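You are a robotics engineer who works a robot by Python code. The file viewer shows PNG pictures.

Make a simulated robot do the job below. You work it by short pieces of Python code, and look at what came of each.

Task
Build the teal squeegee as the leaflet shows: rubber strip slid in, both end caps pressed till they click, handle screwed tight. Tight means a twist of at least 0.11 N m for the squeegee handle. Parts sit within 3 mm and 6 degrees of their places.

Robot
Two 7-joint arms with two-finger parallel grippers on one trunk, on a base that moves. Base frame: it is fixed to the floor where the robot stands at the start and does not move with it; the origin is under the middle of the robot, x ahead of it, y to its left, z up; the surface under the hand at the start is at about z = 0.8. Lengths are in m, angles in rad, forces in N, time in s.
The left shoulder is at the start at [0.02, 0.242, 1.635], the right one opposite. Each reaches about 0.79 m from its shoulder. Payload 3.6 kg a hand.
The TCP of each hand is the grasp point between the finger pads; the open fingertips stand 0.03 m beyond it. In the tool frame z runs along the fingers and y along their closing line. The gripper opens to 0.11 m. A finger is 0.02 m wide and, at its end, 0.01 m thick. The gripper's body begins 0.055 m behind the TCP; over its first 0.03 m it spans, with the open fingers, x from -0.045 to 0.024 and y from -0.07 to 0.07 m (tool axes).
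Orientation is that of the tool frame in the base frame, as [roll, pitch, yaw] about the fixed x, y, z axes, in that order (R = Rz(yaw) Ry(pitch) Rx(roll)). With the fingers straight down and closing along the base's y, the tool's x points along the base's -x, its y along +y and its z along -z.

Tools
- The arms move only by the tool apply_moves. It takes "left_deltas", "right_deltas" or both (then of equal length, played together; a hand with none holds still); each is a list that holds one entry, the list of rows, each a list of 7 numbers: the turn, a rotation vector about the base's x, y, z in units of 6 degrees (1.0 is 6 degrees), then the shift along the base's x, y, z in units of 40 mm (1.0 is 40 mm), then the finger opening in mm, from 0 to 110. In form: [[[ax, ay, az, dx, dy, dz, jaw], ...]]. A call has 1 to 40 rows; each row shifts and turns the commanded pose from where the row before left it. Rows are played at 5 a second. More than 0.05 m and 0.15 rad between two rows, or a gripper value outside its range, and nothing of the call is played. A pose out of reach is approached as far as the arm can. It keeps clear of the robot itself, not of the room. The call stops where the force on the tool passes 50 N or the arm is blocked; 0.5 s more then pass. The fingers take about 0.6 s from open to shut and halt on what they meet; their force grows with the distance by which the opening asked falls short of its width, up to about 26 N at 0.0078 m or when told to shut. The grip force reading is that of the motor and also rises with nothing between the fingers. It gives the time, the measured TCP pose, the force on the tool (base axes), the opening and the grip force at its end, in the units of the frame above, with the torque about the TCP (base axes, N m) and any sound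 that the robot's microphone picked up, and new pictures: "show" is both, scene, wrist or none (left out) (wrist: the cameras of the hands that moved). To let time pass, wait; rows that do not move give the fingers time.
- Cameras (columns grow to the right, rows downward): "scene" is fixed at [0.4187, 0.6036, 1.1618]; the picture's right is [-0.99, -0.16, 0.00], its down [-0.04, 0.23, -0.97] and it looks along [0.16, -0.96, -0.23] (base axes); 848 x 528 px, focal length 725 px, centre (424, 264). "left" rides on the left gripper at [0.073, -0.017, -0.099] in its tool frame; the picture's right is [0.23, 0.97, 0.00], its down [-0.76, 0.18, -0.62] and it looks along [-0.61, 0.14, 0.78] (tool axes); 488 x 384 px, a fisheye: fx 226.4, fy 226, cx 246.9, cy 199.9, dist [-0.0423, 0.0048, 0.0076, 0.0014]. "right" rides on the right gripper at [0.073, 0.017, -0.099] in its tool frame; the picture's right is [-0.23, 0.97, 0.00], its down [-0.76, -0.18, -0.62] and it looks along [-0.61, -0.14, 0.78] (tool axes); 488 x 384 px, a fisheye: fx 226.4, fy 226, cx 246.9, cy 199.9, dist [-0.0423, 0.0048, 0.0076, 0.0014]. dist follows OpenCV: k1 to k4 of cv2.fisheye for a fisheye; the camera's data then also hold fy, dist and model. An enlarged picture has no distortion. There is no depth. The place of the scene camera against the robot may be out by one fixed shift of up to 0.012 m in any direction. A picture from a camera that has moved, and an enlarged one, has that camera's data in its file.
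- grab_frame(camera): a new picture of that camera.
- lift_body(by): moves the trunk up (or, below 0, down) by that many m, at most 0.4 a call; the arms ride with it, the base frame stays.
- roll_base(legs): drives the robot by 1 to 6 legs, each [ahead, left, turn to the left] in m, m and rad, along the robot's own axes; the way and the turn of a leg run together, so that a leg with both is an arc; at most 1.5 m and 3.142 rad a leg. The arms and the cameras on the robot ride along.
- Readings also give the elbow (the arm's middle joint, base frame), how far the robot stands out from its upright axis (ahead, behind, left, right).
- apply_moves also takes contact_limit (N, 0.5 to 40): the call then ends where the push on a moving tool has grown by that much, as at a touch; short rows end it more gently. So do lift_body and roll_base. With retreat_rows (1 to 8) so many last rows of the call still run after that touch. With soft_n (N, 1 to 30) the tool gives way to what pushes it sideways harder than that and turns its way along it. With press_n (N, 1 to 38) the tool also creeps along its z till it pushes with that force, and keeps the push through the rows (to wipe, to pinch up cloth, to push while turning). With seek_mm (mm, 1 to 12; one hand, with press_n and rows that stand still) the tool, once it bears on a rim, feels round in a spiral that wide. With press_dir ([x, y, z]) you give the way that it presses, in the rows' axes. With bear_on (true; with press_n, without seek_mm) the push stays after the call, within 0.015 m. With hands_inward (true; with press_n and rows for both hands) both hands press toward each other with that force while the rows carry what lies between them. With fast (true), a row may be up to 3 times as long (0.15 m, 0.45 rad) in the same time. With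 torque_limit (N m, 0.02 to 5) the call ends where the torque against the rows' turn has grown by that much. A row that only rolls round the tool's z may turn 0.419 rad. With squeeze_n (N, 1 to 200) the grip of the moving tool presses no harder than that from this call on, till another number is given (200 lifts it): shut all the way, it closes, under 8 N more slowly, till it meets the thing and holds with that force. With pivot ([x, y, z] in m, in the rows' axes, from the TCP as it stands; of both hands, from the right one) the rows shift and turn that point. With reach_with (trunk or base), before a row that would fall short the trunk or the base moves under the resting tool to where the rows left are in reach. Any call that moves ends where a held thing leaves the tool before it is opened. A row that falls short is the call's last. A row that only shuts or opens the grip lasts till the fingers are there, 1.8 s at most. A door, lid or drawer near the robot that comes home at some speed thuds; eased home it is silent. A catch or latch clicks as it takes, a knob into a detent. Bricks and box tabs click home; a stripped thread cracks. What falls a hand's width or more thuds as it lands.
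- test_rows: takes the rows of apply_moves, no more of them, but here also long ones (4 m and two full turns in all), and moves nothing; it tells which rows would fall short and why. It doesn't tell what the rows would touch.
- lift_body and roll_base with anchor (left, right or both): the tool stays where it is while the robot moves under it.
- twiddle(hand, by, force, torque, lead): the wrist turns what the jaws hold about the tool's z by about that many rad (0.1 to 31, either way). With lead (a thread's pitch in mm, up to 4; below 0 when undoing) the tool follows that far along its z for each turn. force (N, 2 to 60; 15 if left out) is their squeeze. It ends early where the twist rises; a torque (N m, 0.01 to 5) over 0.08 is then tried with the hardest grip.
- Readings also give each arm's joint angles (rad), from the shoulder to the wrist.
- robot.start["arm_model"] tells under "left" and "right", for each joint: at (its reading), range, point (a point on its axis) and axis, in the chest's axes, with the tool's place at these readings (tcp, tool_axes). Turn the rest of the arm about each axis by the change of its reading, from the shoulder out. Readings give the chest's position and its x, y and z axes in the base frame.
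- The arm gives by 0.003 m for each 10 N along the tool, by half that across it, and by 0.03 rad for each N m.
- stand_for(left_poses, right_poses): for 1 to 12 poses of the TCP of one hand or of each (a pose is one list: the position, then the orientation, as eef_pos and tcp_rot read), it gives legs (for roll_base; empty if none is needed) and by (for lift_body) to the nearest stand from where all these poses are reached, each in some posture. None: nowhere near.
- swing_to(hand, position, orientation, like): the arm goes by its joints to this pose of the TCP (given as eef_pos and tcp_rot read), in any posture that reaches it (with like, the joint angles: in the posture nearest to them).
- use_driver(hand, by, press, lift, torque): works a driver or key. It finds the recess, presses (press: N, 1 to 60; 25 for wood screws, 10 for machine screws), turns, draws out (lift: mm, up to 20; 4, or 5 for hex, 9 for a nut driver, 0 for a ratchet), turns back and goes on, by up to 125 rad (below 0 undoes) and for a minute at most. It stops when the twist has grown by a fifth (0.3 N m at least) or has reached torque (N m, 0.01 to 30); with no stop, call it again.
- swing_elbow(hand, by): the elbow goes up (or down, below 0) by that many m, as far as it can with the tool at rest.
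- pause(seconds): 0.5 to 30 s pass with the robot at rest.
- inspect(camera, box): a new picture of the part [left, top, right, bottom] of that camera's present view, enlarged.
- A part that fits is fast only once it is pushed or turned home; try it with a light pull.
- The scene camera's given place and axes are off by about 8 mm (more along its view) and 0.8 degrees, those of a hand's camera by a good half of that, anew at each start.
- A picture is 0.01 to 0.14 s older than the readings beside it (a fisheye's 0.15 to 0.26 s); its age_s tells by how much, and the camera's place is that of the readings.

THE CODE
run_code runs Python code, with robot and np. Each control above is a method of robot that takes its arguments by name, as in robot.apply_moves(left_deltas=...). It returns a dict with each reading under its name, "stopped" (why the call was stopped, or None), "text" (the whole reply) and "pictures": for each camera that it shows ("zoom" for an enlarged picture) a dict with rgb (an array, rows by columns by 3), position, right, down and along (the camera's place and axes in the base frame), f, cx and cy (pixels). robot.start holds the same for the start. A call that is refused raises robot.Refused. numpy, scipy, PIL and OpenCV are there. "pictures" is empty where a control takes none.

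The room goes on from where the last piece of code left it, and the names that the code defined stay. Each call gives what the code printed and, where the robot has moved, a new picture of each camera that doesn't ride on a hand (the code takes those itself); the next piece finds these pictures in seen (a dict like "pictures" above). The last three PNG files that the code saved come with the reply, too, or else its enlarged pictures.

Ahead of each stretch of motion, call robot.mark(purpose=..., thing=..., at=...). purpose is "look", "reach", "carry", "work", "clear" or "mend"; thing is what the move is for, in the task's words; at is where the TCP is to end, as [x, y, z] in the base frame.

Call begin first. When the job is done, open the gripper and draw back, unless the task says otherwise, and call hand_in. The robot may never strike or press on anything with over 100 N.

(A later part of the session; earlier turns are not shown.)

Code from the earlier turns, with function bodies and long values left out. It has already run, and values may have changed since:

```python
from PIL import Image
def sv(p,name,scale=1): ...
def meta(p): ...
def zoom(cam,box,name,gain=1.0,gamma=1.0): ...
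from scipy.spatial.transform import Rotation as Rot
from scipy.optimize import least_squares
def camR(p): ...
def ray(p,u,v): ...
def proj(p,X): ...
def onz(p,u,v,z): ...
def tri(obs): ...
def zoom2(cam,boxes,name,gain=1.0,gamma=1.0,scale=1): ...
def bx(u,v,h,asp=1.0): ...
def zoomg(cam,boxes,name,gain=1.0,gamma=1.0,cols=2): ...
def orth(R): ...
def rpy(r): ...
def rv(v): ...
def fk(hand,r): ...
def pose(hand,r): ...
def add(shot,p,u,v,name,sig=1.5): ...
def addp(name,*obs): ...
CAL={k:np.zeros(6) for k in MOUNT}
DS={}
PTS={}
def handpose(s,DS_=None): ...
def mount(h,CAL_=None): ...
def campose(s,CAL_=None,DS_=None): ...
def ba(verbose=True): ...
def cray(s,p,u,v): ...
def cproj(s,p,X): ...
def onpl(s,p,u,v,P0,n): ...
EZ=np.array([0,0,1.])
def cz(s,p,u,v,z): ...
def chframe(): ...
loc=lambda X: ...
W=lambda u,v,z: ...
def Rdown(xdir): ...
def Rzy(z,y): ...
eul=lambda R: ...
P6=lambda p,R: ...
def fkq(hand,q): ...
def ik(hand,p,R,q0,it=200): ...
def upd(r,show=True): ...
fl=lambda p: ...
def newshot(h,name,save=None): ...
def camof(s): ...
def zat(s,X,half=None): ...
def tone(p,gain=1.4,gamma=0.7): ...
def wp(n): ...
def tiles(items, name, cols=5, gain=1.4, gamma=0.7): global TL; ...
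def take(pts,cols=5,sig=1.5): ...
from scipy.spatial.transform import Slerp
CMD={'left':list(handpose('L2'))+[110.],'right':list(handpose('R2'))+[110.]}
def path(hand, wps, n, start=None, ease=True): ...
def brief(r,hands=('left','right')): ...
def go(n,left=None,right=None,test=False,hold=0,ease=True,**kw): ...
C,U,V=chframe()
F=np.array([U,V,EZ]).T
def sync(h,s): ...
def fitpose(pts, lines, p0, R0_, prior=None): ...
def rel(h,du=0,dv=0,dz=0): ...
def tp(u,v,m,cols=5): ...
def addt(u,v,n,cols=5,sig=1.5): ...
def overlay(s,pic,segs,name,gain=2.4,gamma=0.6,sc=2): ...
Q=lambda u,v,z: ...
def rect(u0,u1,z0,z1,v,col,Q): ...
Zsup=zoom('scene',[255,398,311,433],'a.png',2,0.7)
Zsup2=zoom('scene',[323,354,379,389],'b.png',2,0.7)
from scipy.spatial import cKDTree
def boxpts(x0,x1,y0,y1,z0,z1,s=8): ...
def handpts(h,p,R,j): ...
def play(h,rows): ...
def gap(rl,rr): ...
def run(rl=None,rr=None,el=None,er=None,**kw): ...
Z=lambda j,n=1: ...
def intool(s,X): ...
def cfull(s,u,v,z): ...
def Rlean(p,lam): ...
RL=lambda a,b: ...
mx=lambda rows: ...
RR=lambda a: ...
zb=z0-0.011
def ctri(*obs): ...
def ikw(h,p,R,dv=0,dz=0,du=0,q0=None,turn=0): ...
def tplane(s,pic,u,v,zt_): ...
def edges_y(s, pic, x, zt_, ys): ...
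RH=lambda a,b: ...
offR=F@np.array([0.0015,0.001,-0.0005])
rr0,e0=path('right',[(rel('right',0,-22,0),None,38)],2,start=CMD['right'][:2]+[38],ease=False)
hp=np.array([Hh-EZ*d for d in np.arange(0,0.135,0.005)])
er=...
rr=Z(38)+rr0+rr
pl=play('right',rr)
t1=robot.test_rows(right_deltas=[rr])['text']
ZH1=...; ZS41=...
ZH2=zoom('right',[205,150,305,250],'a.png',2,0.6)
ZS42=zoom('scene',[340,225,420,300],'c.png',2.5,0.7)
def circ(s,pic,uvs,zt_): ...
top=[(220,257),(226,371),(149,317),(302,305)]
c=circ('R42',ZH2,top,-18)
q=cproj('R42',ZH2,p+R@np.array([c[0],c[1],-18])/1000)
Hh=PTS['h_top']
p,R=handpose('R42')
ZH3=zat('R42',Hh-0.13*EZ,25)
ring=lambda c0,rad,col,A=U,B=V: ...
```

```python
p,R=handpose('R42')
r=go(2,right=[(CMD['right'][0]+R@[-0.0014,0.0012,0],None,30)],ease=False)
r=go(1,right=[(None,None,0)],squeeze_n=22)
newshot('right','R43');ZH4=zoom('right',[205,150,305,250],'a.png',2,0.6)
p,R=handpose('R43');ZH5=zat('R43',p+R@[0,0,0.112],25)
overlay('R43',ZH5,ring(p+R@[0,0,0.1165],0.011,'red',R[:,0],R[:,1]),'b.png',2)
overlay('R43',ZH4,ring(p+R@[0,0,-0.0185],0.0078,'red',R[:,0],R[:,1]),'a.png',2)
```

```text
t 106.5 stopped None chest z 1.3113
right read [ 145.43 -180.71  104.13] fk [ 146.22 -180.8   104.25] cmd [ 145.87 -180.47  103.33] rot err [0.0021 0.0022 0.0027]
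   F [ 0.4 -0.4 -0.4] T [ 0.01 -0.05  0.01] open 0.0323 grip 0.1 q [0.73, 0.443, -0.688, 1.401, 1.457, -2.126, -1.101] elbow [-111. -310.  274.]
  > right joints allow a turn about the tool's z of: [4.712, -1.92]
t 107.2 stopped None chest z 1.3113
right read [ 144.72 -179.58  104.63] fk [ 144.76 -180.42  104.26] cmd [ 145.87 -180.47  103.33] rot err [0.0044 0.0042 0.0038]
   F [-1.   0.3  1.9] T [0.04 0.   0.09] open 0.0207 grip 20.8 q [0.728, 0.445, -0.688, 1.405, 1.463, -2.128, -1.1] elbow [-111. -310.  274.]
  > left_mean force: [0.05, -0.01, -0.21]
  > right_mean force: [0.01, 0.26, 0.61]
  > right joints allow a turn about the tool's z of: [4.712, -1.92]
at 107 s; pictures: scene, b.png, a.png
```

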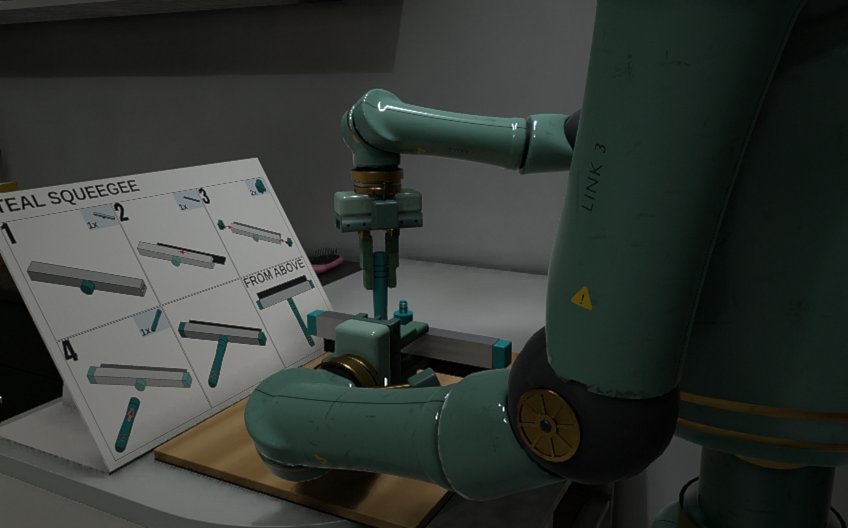

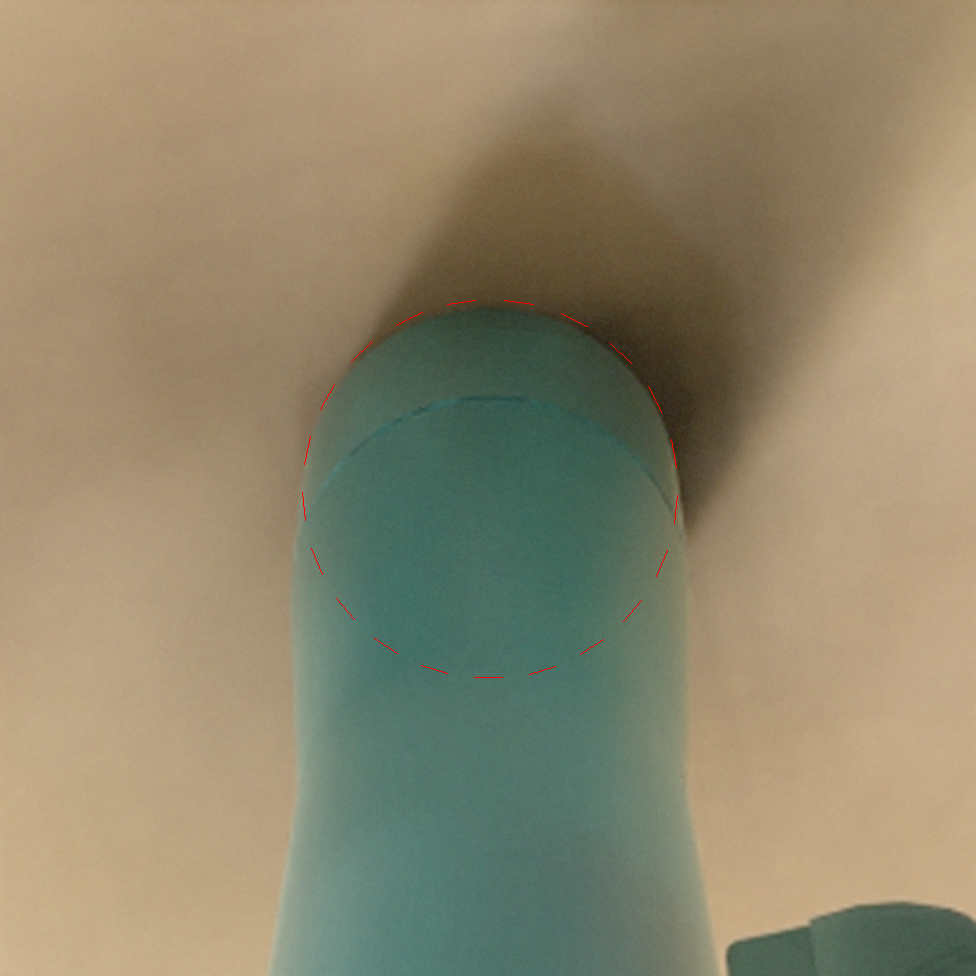

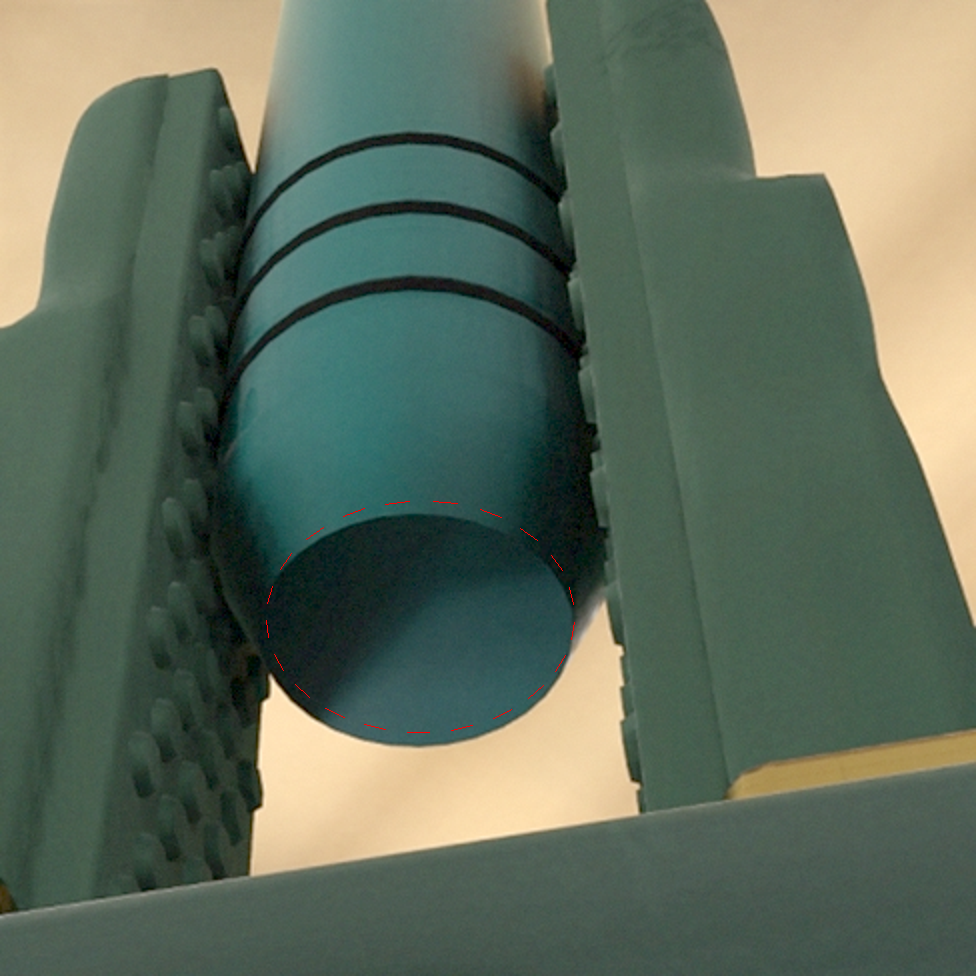

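```python
p,R=handpose('L41');STUD_T=np.array([-0.0233,-0.0432,0.0332]);stud=p+R@STUD_T;print(loc(stud),F.T@(-R[:,1]))
ZS44=zat('S',stud);ZD6=zat('L41',stud,25)
offR=F@np.array([0.0015,0.0008,-0.0005])
tg=PTS['stud39']+0.1235*EZ;print(loc(tg))
w=[(W(144,-176,150),RH(1,150),0),(W(98,-118,236),RH(1,205),0),(W(36,-40,250),RH(1,250),0),(tg+offR,RH(1,265),0)]
rr,er=path('right',w,22);print(mx(rr))
t=robot.test_rows(right_deltas=[rr])['text'];print(t)
if t.startswith('every') and mx(rr)[0]<0.149:
    robot.mark(purpose='carry',thing='squeegee handle',at=fl(tg))
    r=run(None,rr,None,er)
    newshot('left','L45');newshot('right','R45')
    ZS45=zoom('scene',[372,275,436,325],'a.png',2.5,0.7)
    ZD7=zat('L45',stud+0.008*EZ,28);Image.fromarray(tone(ZD7,2.2,0.6)).save('b.png')
    p,R=handpose('R45');ZH6=zat('R45',p+R@[0,0,0.12],25);overlay('R45',ZH6,ring(p+R@[0,0,0.1165],0.011,'red',R[:,0],R[:,1]),'c.png',2,sc=1)
```

```text
[ 19.25 -21.73 115.9 ] [-0.0068 -0.0012  1.    ]
[ 19.86 -21.65 239.5 ]
(np.float64(0.138), np.float64(0.017))
every row is in reach
t 112.1 stopped None chest z 1.3118
left read [-3.9  11.14 72.03] fk [-3.5  12.   73.29] cmd [-5.8  10.2  73.34] rot err [-0.0004  0.0063  0.0001]
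   F [-0.3  0.1  0. ] T [ 0.04 -0.01 -0.01] open 0.0252 grip 26.2 q [0.126, -0.033, -0.264, 1.223, 2.093, -1.567, 0.173] elbow [-266.  271.  181.]
right read [ 19.76 -21.05 239.53] fk [ 20.04 -21.82 240.22] cmd [ 21.36 -20.85 239.  ] rot err [-0.0044  0.0031  0.0026]
   F [-0.1 -0.8 -0.1] T [0.03 0.04 0.02] open 0.0206 grip 20.0 q [1.101, 0.405, -1.175, 1.984, 2.126, -2.452, -2.26] elbow [ -48. -290.  344.]
  > right joints allow a turn about the tool's z of: [6.109, -0.873]
at 112 s; pictures: scene, a.png, b.png, c.png
```

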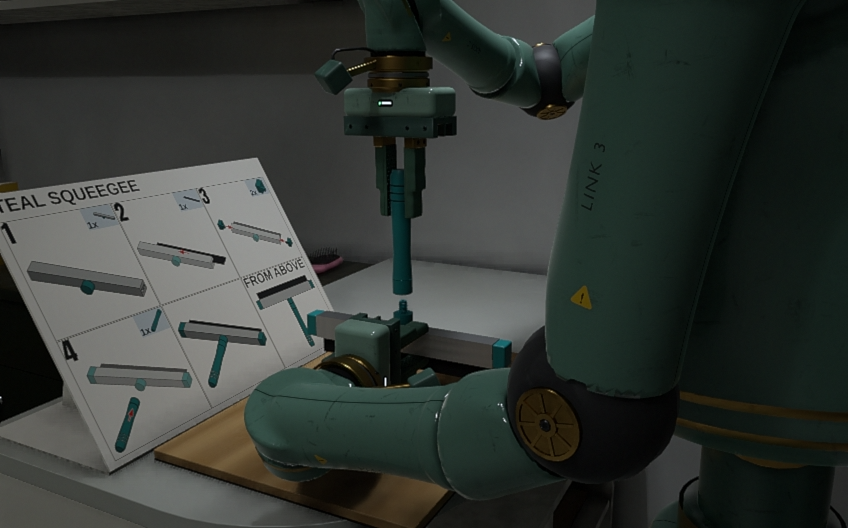

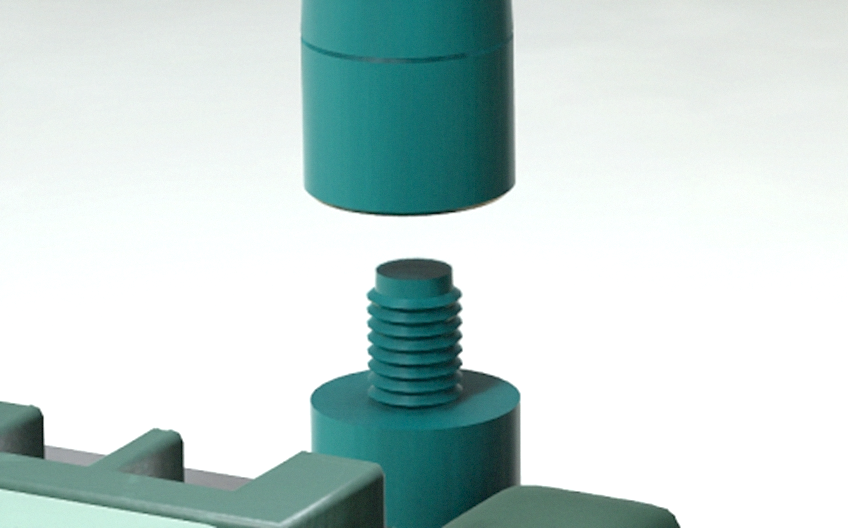

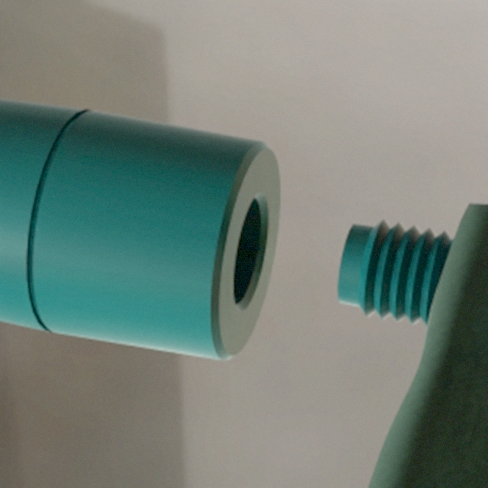

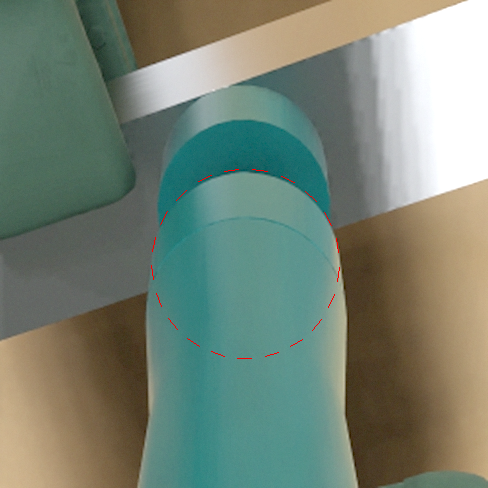

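```python
hb,e1=ctri(('S',ZS45,410,189),('L45',ZD7,251,251));st,e2=ctri(('S',ZS45,414,269),('L45',ZD7,346,264));print(loc(hb),e1,loc(st),e2,loc(st)-loc(hb))
p,R=handpose('R45');b0=p+R@[-0.0002,0,0.116];gap_=hb[2]-st[2]
bo=cz('R45',ZH6,244,205,b0[2]-gap_-0.014);print('right cam',loc(bo)-loc(b0))
d=(loc(bo)-loc(b0)+loc(st)-loc(hb))/2;print(d)
```

```text
[ 19.52 -20.97 124.37] [0.42, 0.42] [ 19.67 -21.78 115.47] [0.4, 0.4] [ 0.15 -0.81 -8.9 ]
right cam [ -0.03   0.49 -22.9 ]
[  0.06  -0.16 -15.9 ]
at 112 s; pictures: none, as the robot has not moved
```

```python
robot.mark(purpose='work',thing='squeegee handle',at=fl(W(19.8,-21.6,218)))
r=go(10,right=[(rel('right',0.1,-0.3,-14),None,0)],contact_limit=3)
brief(r,['left'])
def look(n):
    global ZSs,ZDs
    newshot('left','L%d'%n);newshot('right','R%d'%n)
    ZSs=zoom('scene',[372,275,436,325],'a.png',2.5,0.7)
    ZDs=zat('L%d'%n,stud+0.002*EZ,28);Image.fromarray(tone(ZDs,2.2,0.6)).save('b.png')
look(46)
```

```text
t 114.9 stopped stopped in row 10 (right hand): the force on the tool changed by as much as was asked; the commanded pose now lies on the row's line, as far along as the tool got chest z 1.3117
right read [ 20.95 -22.02 227.03] fk [ 20.84 -21.5  227.26] cmd [ 21.46 -21.15 225.  ] rot err [-0.0035  0.0057  0.0034]
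   F [-0.5  0.2 -1.9] T [0.07 0.1  0.  ] open 0.0206 grip 20.6 q [1.059, 0.4, -1.166, 1.97, 2.077, -2.445, -2.292] elbow [ -55. -288.  336.]
  > right joints allow a turn about the tool's z of: [6.109, -0.873]
  > stopped in row 10 (right hand): the force on the tool changed by as much as was asked; the commanded pose now lies on the row's line, as far along as the tool got
t 114.9 stopped stopped in row 10 (right hand): the force on the tool changed by as much as was asked; the commanded pose now lies on the row's line, as far along as the tool got chest z 1.3117
left read [-3.74 10.98 72.23] fk [-3.99 11.62 72.91] cmd [-5.8  10.2  73.34] rot err [0.0006 0.0119 0.0016]
   F [-1.3  0.8 -0.3] T [-0.    0.01 -0.02] open 0.0252 grip 25.8 q [0.124, -0.033, -0.265, 1.225, 2.091, -1.564, 0.178] elbow [-263.  275.  179.]
  > right joints allow a turn about the tool's z of: [6.109, -0.873]
  > stopped in row 10 (right hand): the force on the tool changed by as much as was asked; the commanded pose now lies on the row's line, as far along as the tool got
at 115 s; pictures: scene, a.png, b.png
```

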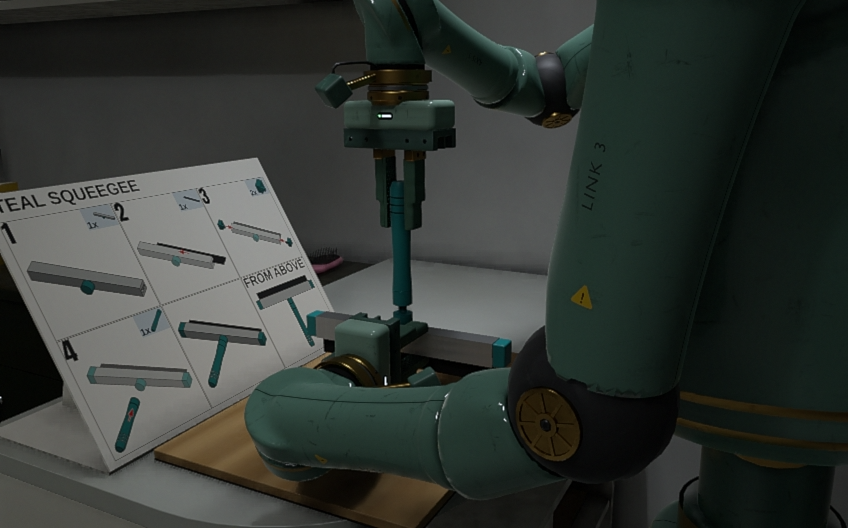

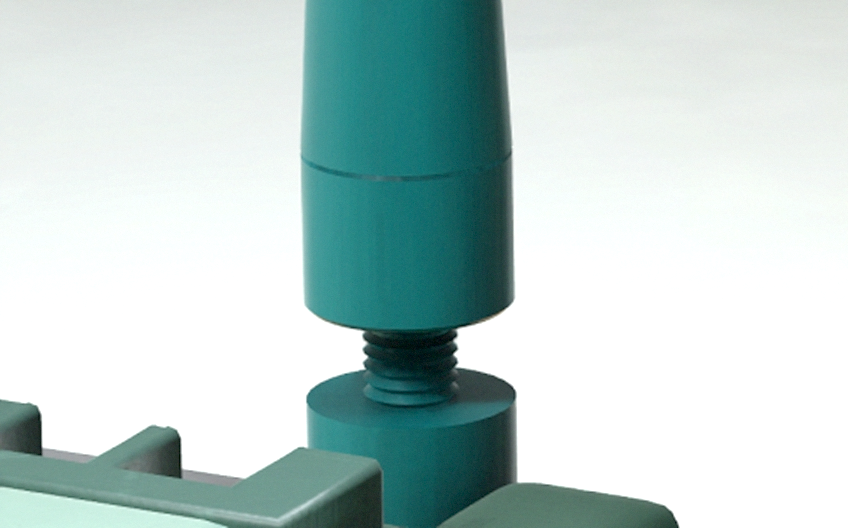

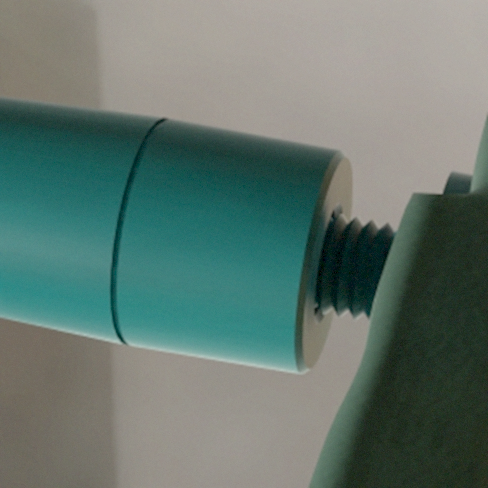

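```python
p,R=handpose('R46');print(F.T@R[:,2],F.T@handpose('L46')[1][:,1])
ax=R[:,2]*0.5-EZ*0.5;ax/=np.linalg.norm(ax)
rows=[[float(a) for a in ax*0.36/np.radians(6)]+[0,0,0,0]]*13
r=run(None,rows,press_n=4,torque_limit=0.2)
look(47)
```

```text
[-0.0054 -0.004  -1.    ] [ 0.0007  0.0006 -1.    ]
t 118.0 stopped None chest z 1.3117
left read [-3.72 11.84 72.43] fk [-4.21 11.88 72.15] cmd [-5.8  10.2  73.34] rot err [0.0051 0.0153 0.0014]
   F [ 0.9  0.3 -0.5] T [0.09 0.12 0.04] open 0.0252 grip 26.3 q [0.124, -0.031, -0.267, 1.227, 2.086, -1.562, 0.182] elbow [-263.  275.  179.]
right read [ 21.78 -22.89 224.63] fk [ 20.67 -22.2  223.9 ] cmd [ 21.46 -21.15 225.  ] rot err [0.0027 0.0035 1.6047]
   F [-0.1 -1.   2. ] T [-0.09  0.   -0.02] open 0.0206 grip 20.3 q [1.656, 0.442, -1.845, 1.972, 1.957, -1.573, 2.059] elbow [ -21. -296.  488.]
  > right joints allow a turn about the tool's z of: [1.047, -5.585]
at 118 s; pictures: scene, a.png, b.png
```

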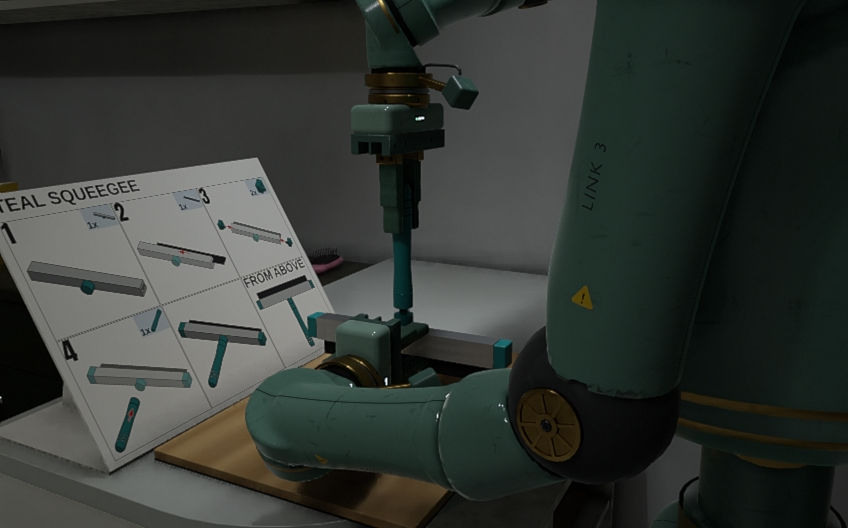

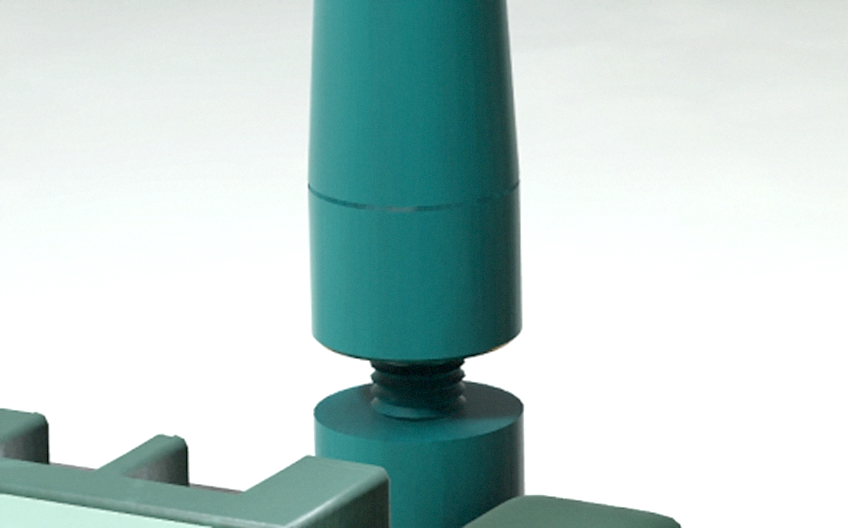

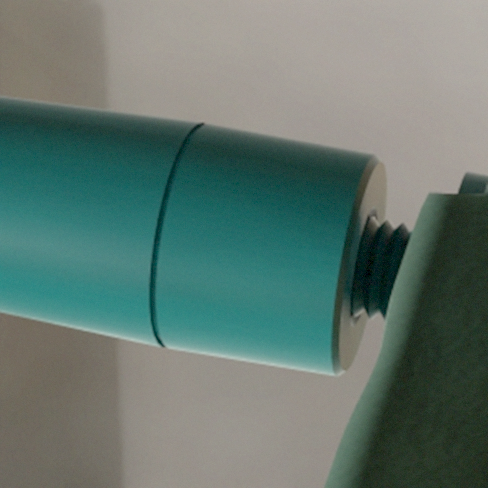

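```python
r=upd(robot.twiddle(hand='right',by=12.5,force=15,torque=0.17,lead=2.5),False);brief(r)
look(48)
```

```text
t 148.5 stopped None chest z 1.3106
left read [-3.37 12.06 72.83] fk [-4.47 12.28 72.04] cmd [-5.8  10.2  73.34] rot err [0.0029 0.0132 0.0011]
   F [-0.3  0.8 -0.3] T [0.06 0.06 0.02] open 0.0252 grip 26.0 q [0.122, -0.031, -0.267, 1.232, 2.087, -1.562, 0.183] elbow [-266.  275.  179.]
right read [ 20.74 -20.82 220.23] fk [ 20.27 -20.81 220.62] cmd [ 21.46 -21.15 225.  ] rot err [-0.0061  0.0083  1.6597]
   F [-0.1 -0.1  0. ] T [0.03 0.01 0.01] open 0.0326 grip 0.1 q [1.845, 0.36, -2.065, 1.969, 1.976, -1.323, 1.923] elbow [ -14. -277.  540.]
  > left_mean force: [0.01, 0.29, -0.1]
  > right_mean force: [0.07, -0.14, 0.65]
  > fingers rolled: 12.497
  > strokes: 5
at 149 s; pictures: scene, a.png, b.png
```

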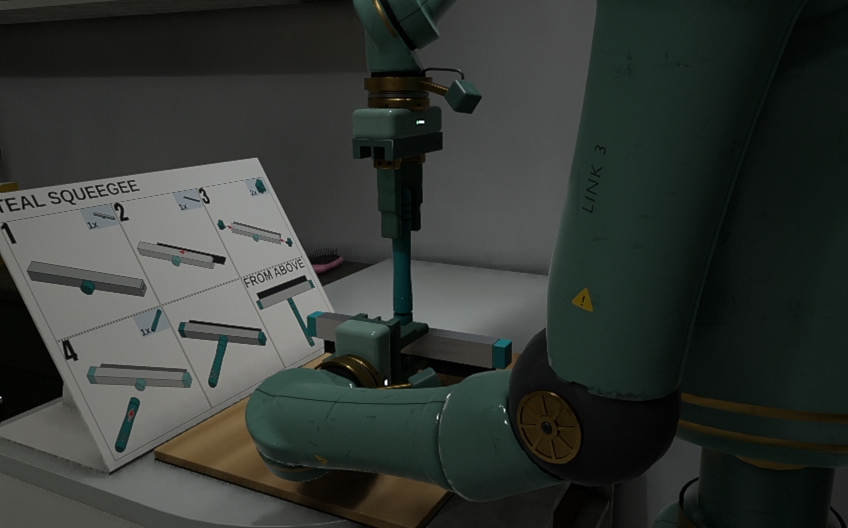

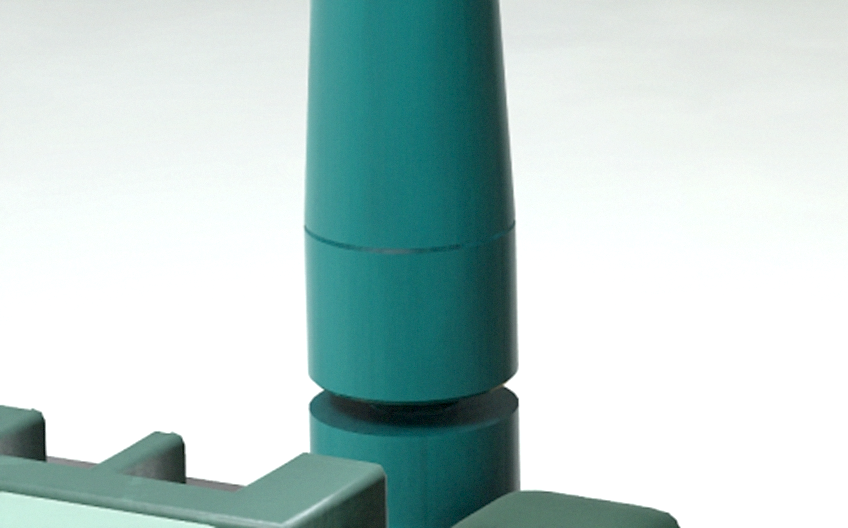

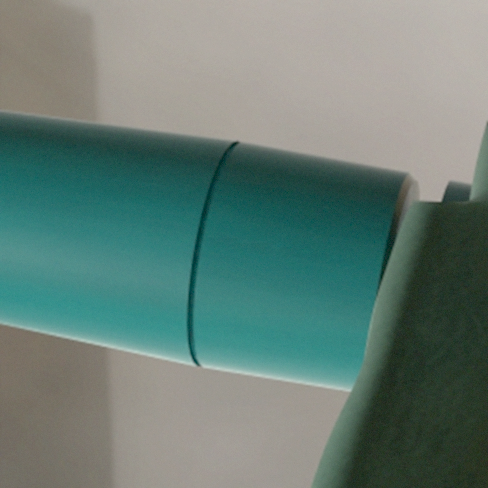

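```python
r=upd(robot.twiddle(hand='right',by=12.5,force=15,torque=0.18,lead=2.5),False);brief(r);print({k:v for k,v in r.items() if k not in robot.start})
look(49)
ZS49=zoom('scene',[295,160,525,385],'c.png',2,0.7)
```

```text
t 180.9 stopped the twist at the wrist rose to the torque asked for chest z 1.3106
left read [-3.37 12.06 72.73] fk [-3.96 12.7  72.06] cmd [-5.8  10.2  73.34] rot err [0.0039 0.0143 0.0021]
   F [ 0.2  0.7 -0.6] T [ 0.04  0.06 -0.01] open 0.0252 grip 26.0 q [0.122, -0.031, -0.265, 1.232, 2.087, -1.562, 0.183] elbow [-266.  275.  179.]
right read [ 20.62 -21.07 217.63] fk [ 20.44 -19.74 217.9 ] cmd [ 21.46 -21.15 225.  ] rot err [-0.0007 -0.003  -2.8295]
   F [0.5 0.8 0. ] T [ 0.03  0.02 -0.01] open 0.0333 grip 0.1 q [1.684, 0.422, -1.892, 1.967, 1.943, -1.52, 0.199] elbow [ -13. -294.  493.]
  > left_mean force: [0.14, 0.21, 0.06]
  > right_mean force: [0.39, -0.44, 0.07]
  > fingers rolled: 7.592
  > strokes: 6
{'left_mean force': [0.14, 0.21, 0.06], 'right_mean force': [0.39, -0.44, 0.07], 'fingers rolled': 7.592, 'strokes': 6}
at 181 s; pictures: scene, a.png, b.png, c.png
```

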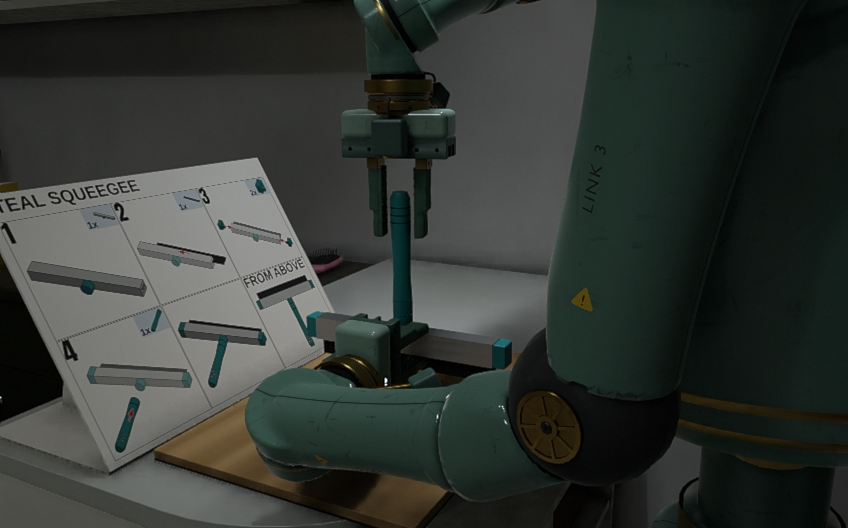

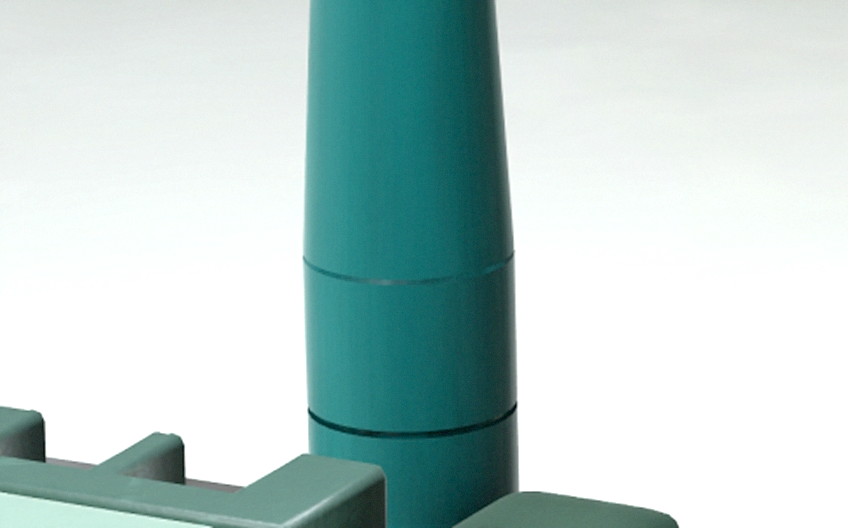

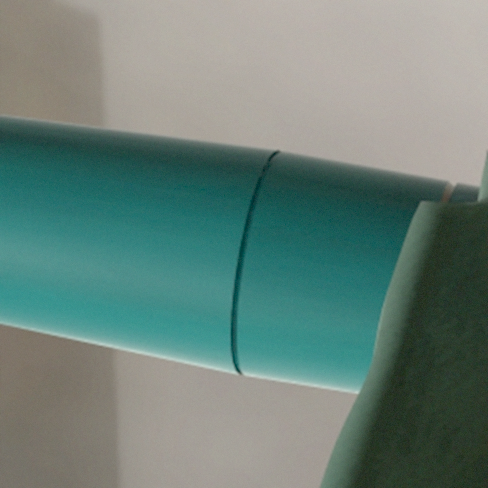

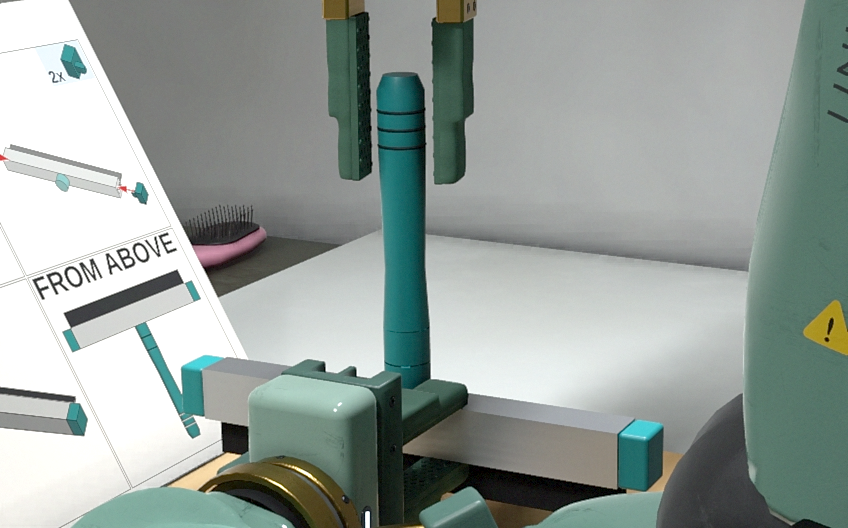

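```python
sup=[loc(cz('S',p_,u,v,zb)) for p_,u,v in [(Zsup,538,406),(Zsup,601,367),(Zsup2,559,378),(Zsup2,607,349)]];print(sup)
sync('right','R49');CMD['right'][2]=34
CL_T=np.array([-0.0233,-0.0002,0.0332])
offL=F@np.array([-0.001,-0.0015,0.0])
Rf=Rdown(V);pf=W(77,0,-0.6)-Rf@CL_T
rr,er=path('right',[(rel('right',0,0,58),None,44),(W(5,-120,285),None,60),(W(0,-270,240),None,70)],12);rr=rr+Z(70,13)
rl,el=path('left',[(W(40,18,92),Slerp([0,1],Rot.from_matrix([CMD['left'][1],Rf]))(0.5).as_matrix(),0),(pf+0.034*EZ+offL,Rf,0)],19);rl=Z(0,6)+rl
asm=np.vstack([boxpts(-147,101,-13,13,22,44),boxpts(-132,85,13,33,32,34),boxpts(-34,-12,-165,-13,22,44)])
g=[round(1000*cKDTree(handpts('right',*b)).query(a[0]+asm@a[1].T)[0].min()) for a,b in zip(play('left',rl),play('right',rr))]
print(g,gap(rl,rr),mx(rl),mx(rr))
print('lowest',[round(1000*(min((a[0]+asm@a[1].T)[:,2].min(),handpts('left',*a)[:,2].min())-zb)) for a in play('left',rl)])
t=robot.test_rows(left_deltas=[rl],right_deltas=[rr])['text'];print(t)
if t.startswith('every') and mx(rl)[0]<0.149 and mx(rr)[1]<0.049 and min(g[6:])>15:
    robot.mark(purpose='carry',thing='squeegee',at=fl(pf))
    r=run(rl,rr,el,er)
    newshot('left','L50','l.png');ZF1=zoom('left',[250,25,360,135],'a.png',1.6,0.6);ZF2=zoom('left',[215,170,305,260],'b.png',1.6,0.6)
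```

```text
[array([109.23,  73.01, -11.59]), array([108.97,  65.98, -11.59]), array([109.12, -67.1 , -11.59]), array([108.81, -74.07, -11.59])]
[1, 2, 9, 18, 33, 70, 96, 120, 134, 144, 153, 160, 162, 167, 176, 172, 168, 167, 167, 170, 176, 184, 192, 200, 207] [98, 116, 128, 141, 169, 185, 199, 212, 225, 237, 249, 257, 258, 260, 260, 255, 249, 245, 240, 233, 228, 219, 209, 202, 196] (np.float64(0.144), np.float64(0.006)) (np.float64(0.0), np.float64(0.041))
lowest [15, 15, 15, 15, 15, 15, 18, 22, 28, 34, 39, 36, 33, 31, 30, 30, 29, 28, 27, 28, 29, 30, 32, 33, 34]
every row is in reach
t 186.3 stopped None chest z 1.3109
left read [77.81 22.88 66.73] fk [77.83 24.   66.65] cmd [76.2 21.8 66.6] rot err [-0.0014 -0.001   0.0121]
   F [-0.  -0.9 -2.4] T [ 0.06 -0.06 -0.01] open 0.0252 grip 25.8 q [0.752, -0.051, -1.018, 1.218, 1.227, -2.025, 0.07] elbow [-104.  250.  257.]
right read [  -0.33 -271.01  239.93] fk [  -0.62 -269.34  240.65] cmd [  -0. -270.  240.] rot err [ 0.0022 -0.      0.0012]
   F [-0.  -0.5  0.1] T [ 0.02  0.03 -0.02] open 0.0696 grip 0.0 q [1.742, 1.265, -1.902, 2.203, 1.955, -1.637, -0.36] elbow [-191. -484.  491.]
  > left joints allow a turn about the tool's z of: [3.142, -2.094]
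  > right joints allow a turn about the tool's z of: [3.316, -2.618]
at 186 s; pictures: scene, l.png, a.png, b.png
```

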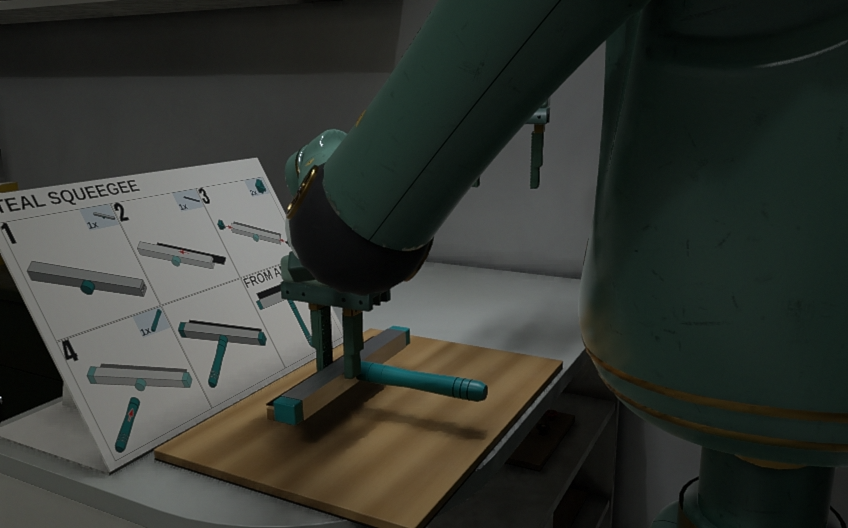

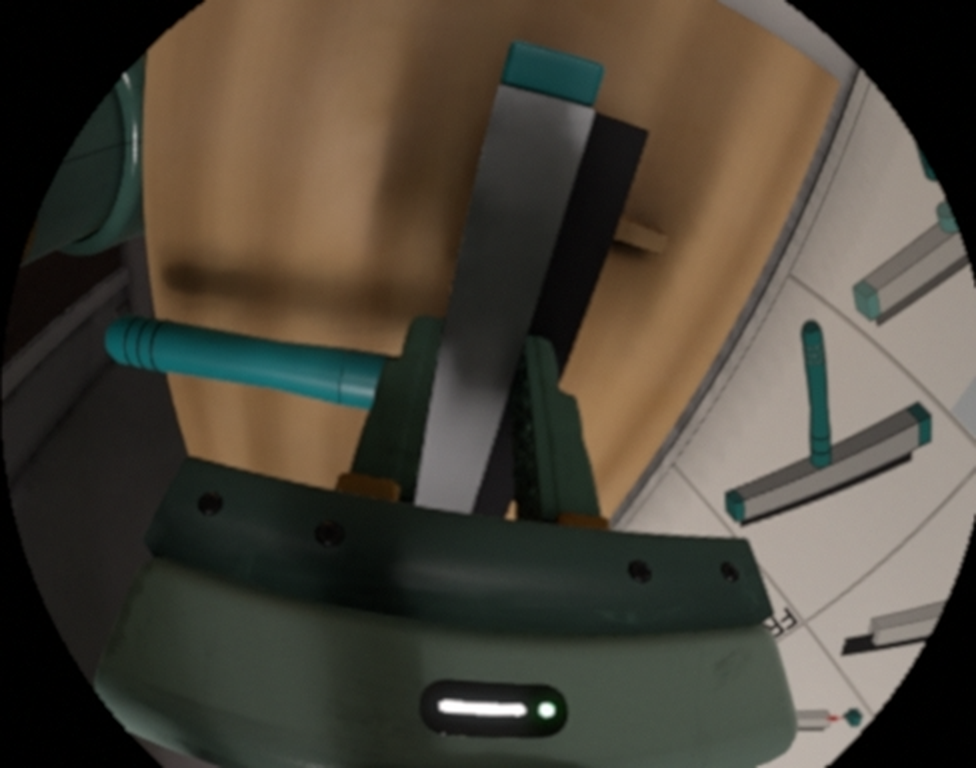

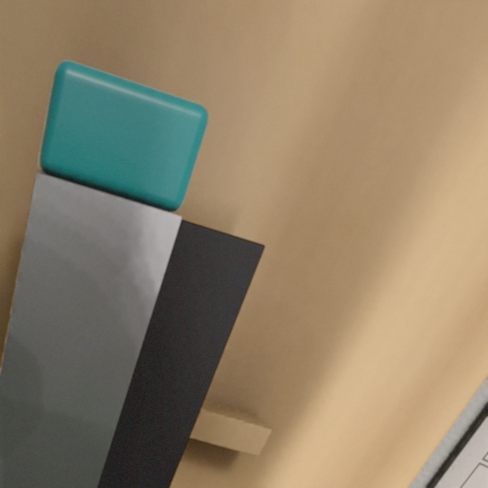

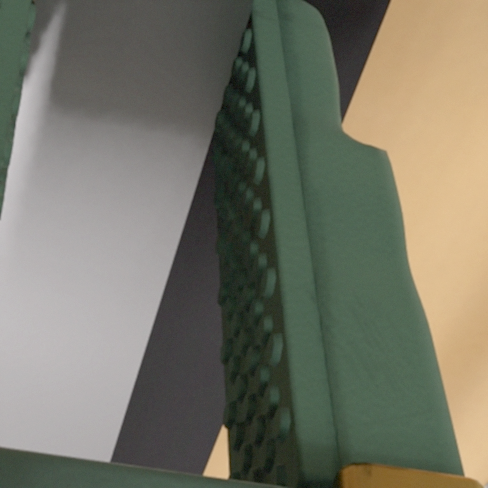

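```python
sf=loc(cz('S',Zsup,188,317,zb));sm=loc(cz('S',Zsup,427,377,zb));print(sf,sm)
far=[cz('L50',ZF1,u,v,zb+0.014) for u,v in [(271,430),(259,455)]];print([loc(a) for a in far],loc(handpose('L50')[0]))
print('blade edge',[tplane('L50',ZF1,u,v,36.7) for u,v in [(265,246),(171,487)]],tplane('L50',ZF2,203,474,36.7),'chan',[tplane('L50',ZF1,u,v,22.2) for u,v in [(36,173),(182,217),(97,487)]],tplane('L50',ZF2,111,462,22.2))
bias=np.mean([loc(a)[0] for a in far])-sf[0];front=109.1+bias;print('bias',bias)
p,R=handpose('L50');ucen=loc(p+R@CL_T)[0];du=(front+1.4-32.7)-ucen;print(ucen,du)
r=go(4,left=[(rel('left',float(np.clip(du,-1.5,1.5)),0,-26),rv(-0.012*EZ)@CMD['left'][1],0)])
newshot('left','L51');ZF3=zoom('left',[280,90,360,170],'a.png',2,0.6);ZF4=zoom('left',[235,215,285,265],'b.png',2,0.6)
ZS51=zoom('scene',[255,395,325,460],'c.png',2.5,0.6)
p,R=handpose('L51');print(loc(p+R@CL_T),F.T@R)
```

```text
[141.09  72.99 -11.59] [119.29  72.9  -11.59]
[array([141.96,  72.83,   2.41]), array([142.11,  65.59,   2.41])] [77.95 23.76 66.75]
blade edge [array([85.65, 33.  , 36.7 ]), array([35.56, 33.7 , 36.7 ])] [-97.45  34.32  36.7 ] chan [array([ 85.47, -13.38,  22.2 ]), array([85.6 , 12.27, 22.2 ]), array([36.64, 12.5 , 22.2 ])] [-78.72  13.42  22.2 ]
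bias 0.9450000000000216
78.05 0.6950000000000216
t 187.5 stopped None chest z 1.3109
left read [78.24 23.77 39.73] fk [77.61 23.21 40.65] cmd [76.9 21.8 40.6] rot err [-0.0009 -0.      0.0147]
   F [-0.4  0.8 -1.5] T [ 0.05 -0.02 -0.02] open 0.0252 grip 26.1 q [0.742, -0.065, -1.042, 1.131, 1.161, -1.906, -0.019] elbow [-100.  246.  255.]
  > left joints allow a turn about the tool's z of: [2.967, -2.094]
[78.23  0.39  6.7 ] [[-0.0023  1.      0.0001]
 [ 1.      0.0023 -0.0014]
 [-0.0014  0.     -1.    ]]
at 188 s; pictures: scene, a.png, b.png, c.png
```

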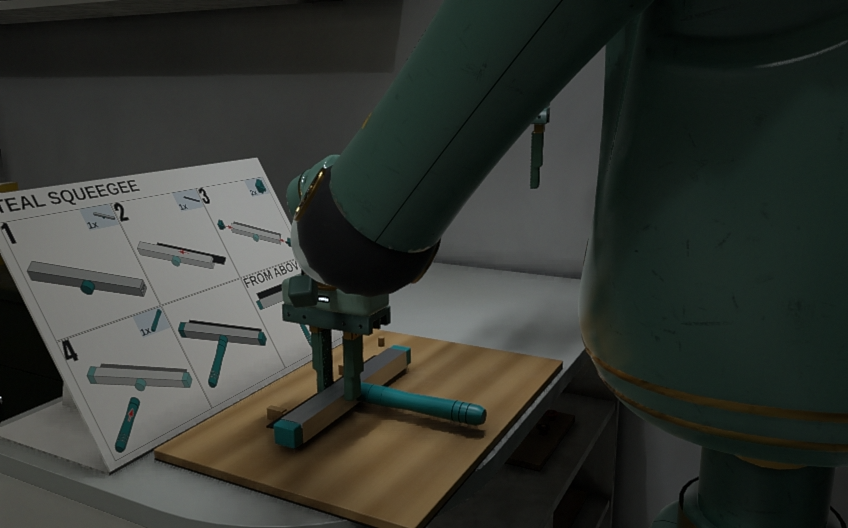

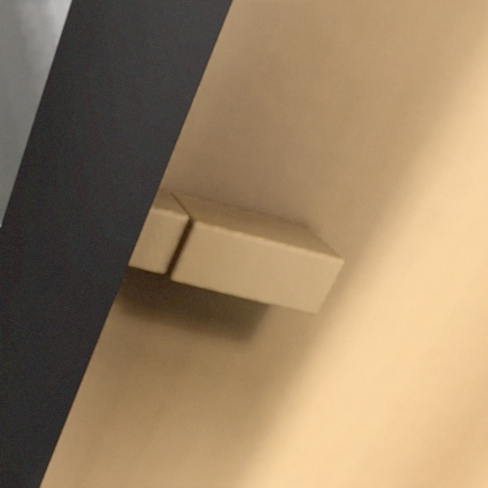

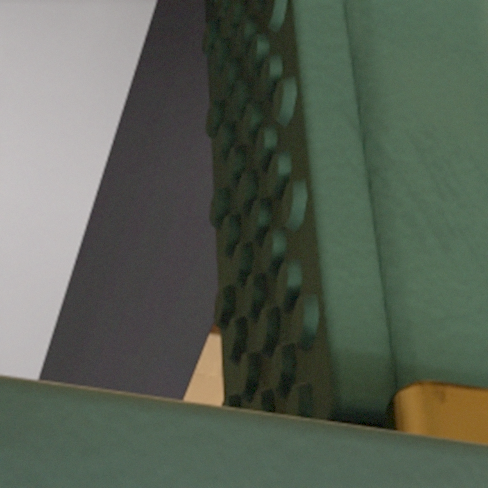

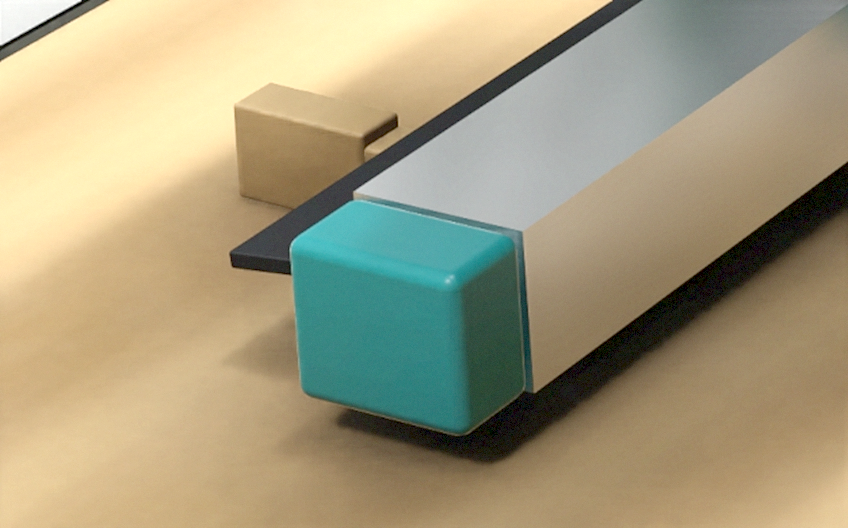

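```python
st_=[loc(cz('L51',ZF3,u,v,zb+0.012)) for u,v in [(189,218),(165,274)]];fe=[loc(cz('L51',ZF3,u,v,zb+0.014)) for u,v in [(344,260),(317,313)]]
be=[loc(cz('L51',ZF3,u,v,C[2]+0.0033)) for u,v in [(153,205),(129,265)]];print(st_,fe,be)
ov=np.mean([b[0] for b in be])-0.2-(np.mean([s[0] for s in st_])-10.0);print('overlap',ov)
du=float(np.clip(1.3-ov,-1,1));print(du)
r=go(5,left=[(rel('left',du,0,-1.5),None,0),(rel('left',du,0,-7.6),None,0)],contact_limit=5)
newshot('left','L52');ZF5=zoom('left',[280,90,360,170],'a.png',2,0.6)
ZS52=zoom('scene',[255,395,325,460],'c.png',2.5,0.6)
p,R=handpose('L52');print(loc(p+R@CL_T))
```

```text
[array([117.9 ,  73.12,   0.41]), array([117.92,  65.61,   0.41])] [array([139.2 ,  73.27,   2.41]), array([139.38,  65.95,   2.41])] [array([111.68,  74.22,   3.3 ]), array([111.74,  66.45,   3.3 ])]
overlap 3.6000000000000085
-1.0
t 188.7 stopped None chest z 1.3109
left read [76.1  23.23 34.23] fk [77.56 23.16 34.36] cmd [75.9 21.8 33. ] rot err [ 0.0016 -0.0017  0.0142]
   F [-1.3 -1.1  1.9] T [ 0.14 -0.04 -0.01] open 0.0252 grip 25.5 q [0.74, -0.07, -1.049, 1.108, 1.143, -1.878, -0.037] elbow [-106.  245.  257.]
  > left joints allow a turn about the tool's z of: [2.967, -2.094]
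[76.69 -0.06  1.07]
at 189 s; pictures: scene, a.png, c.png
```

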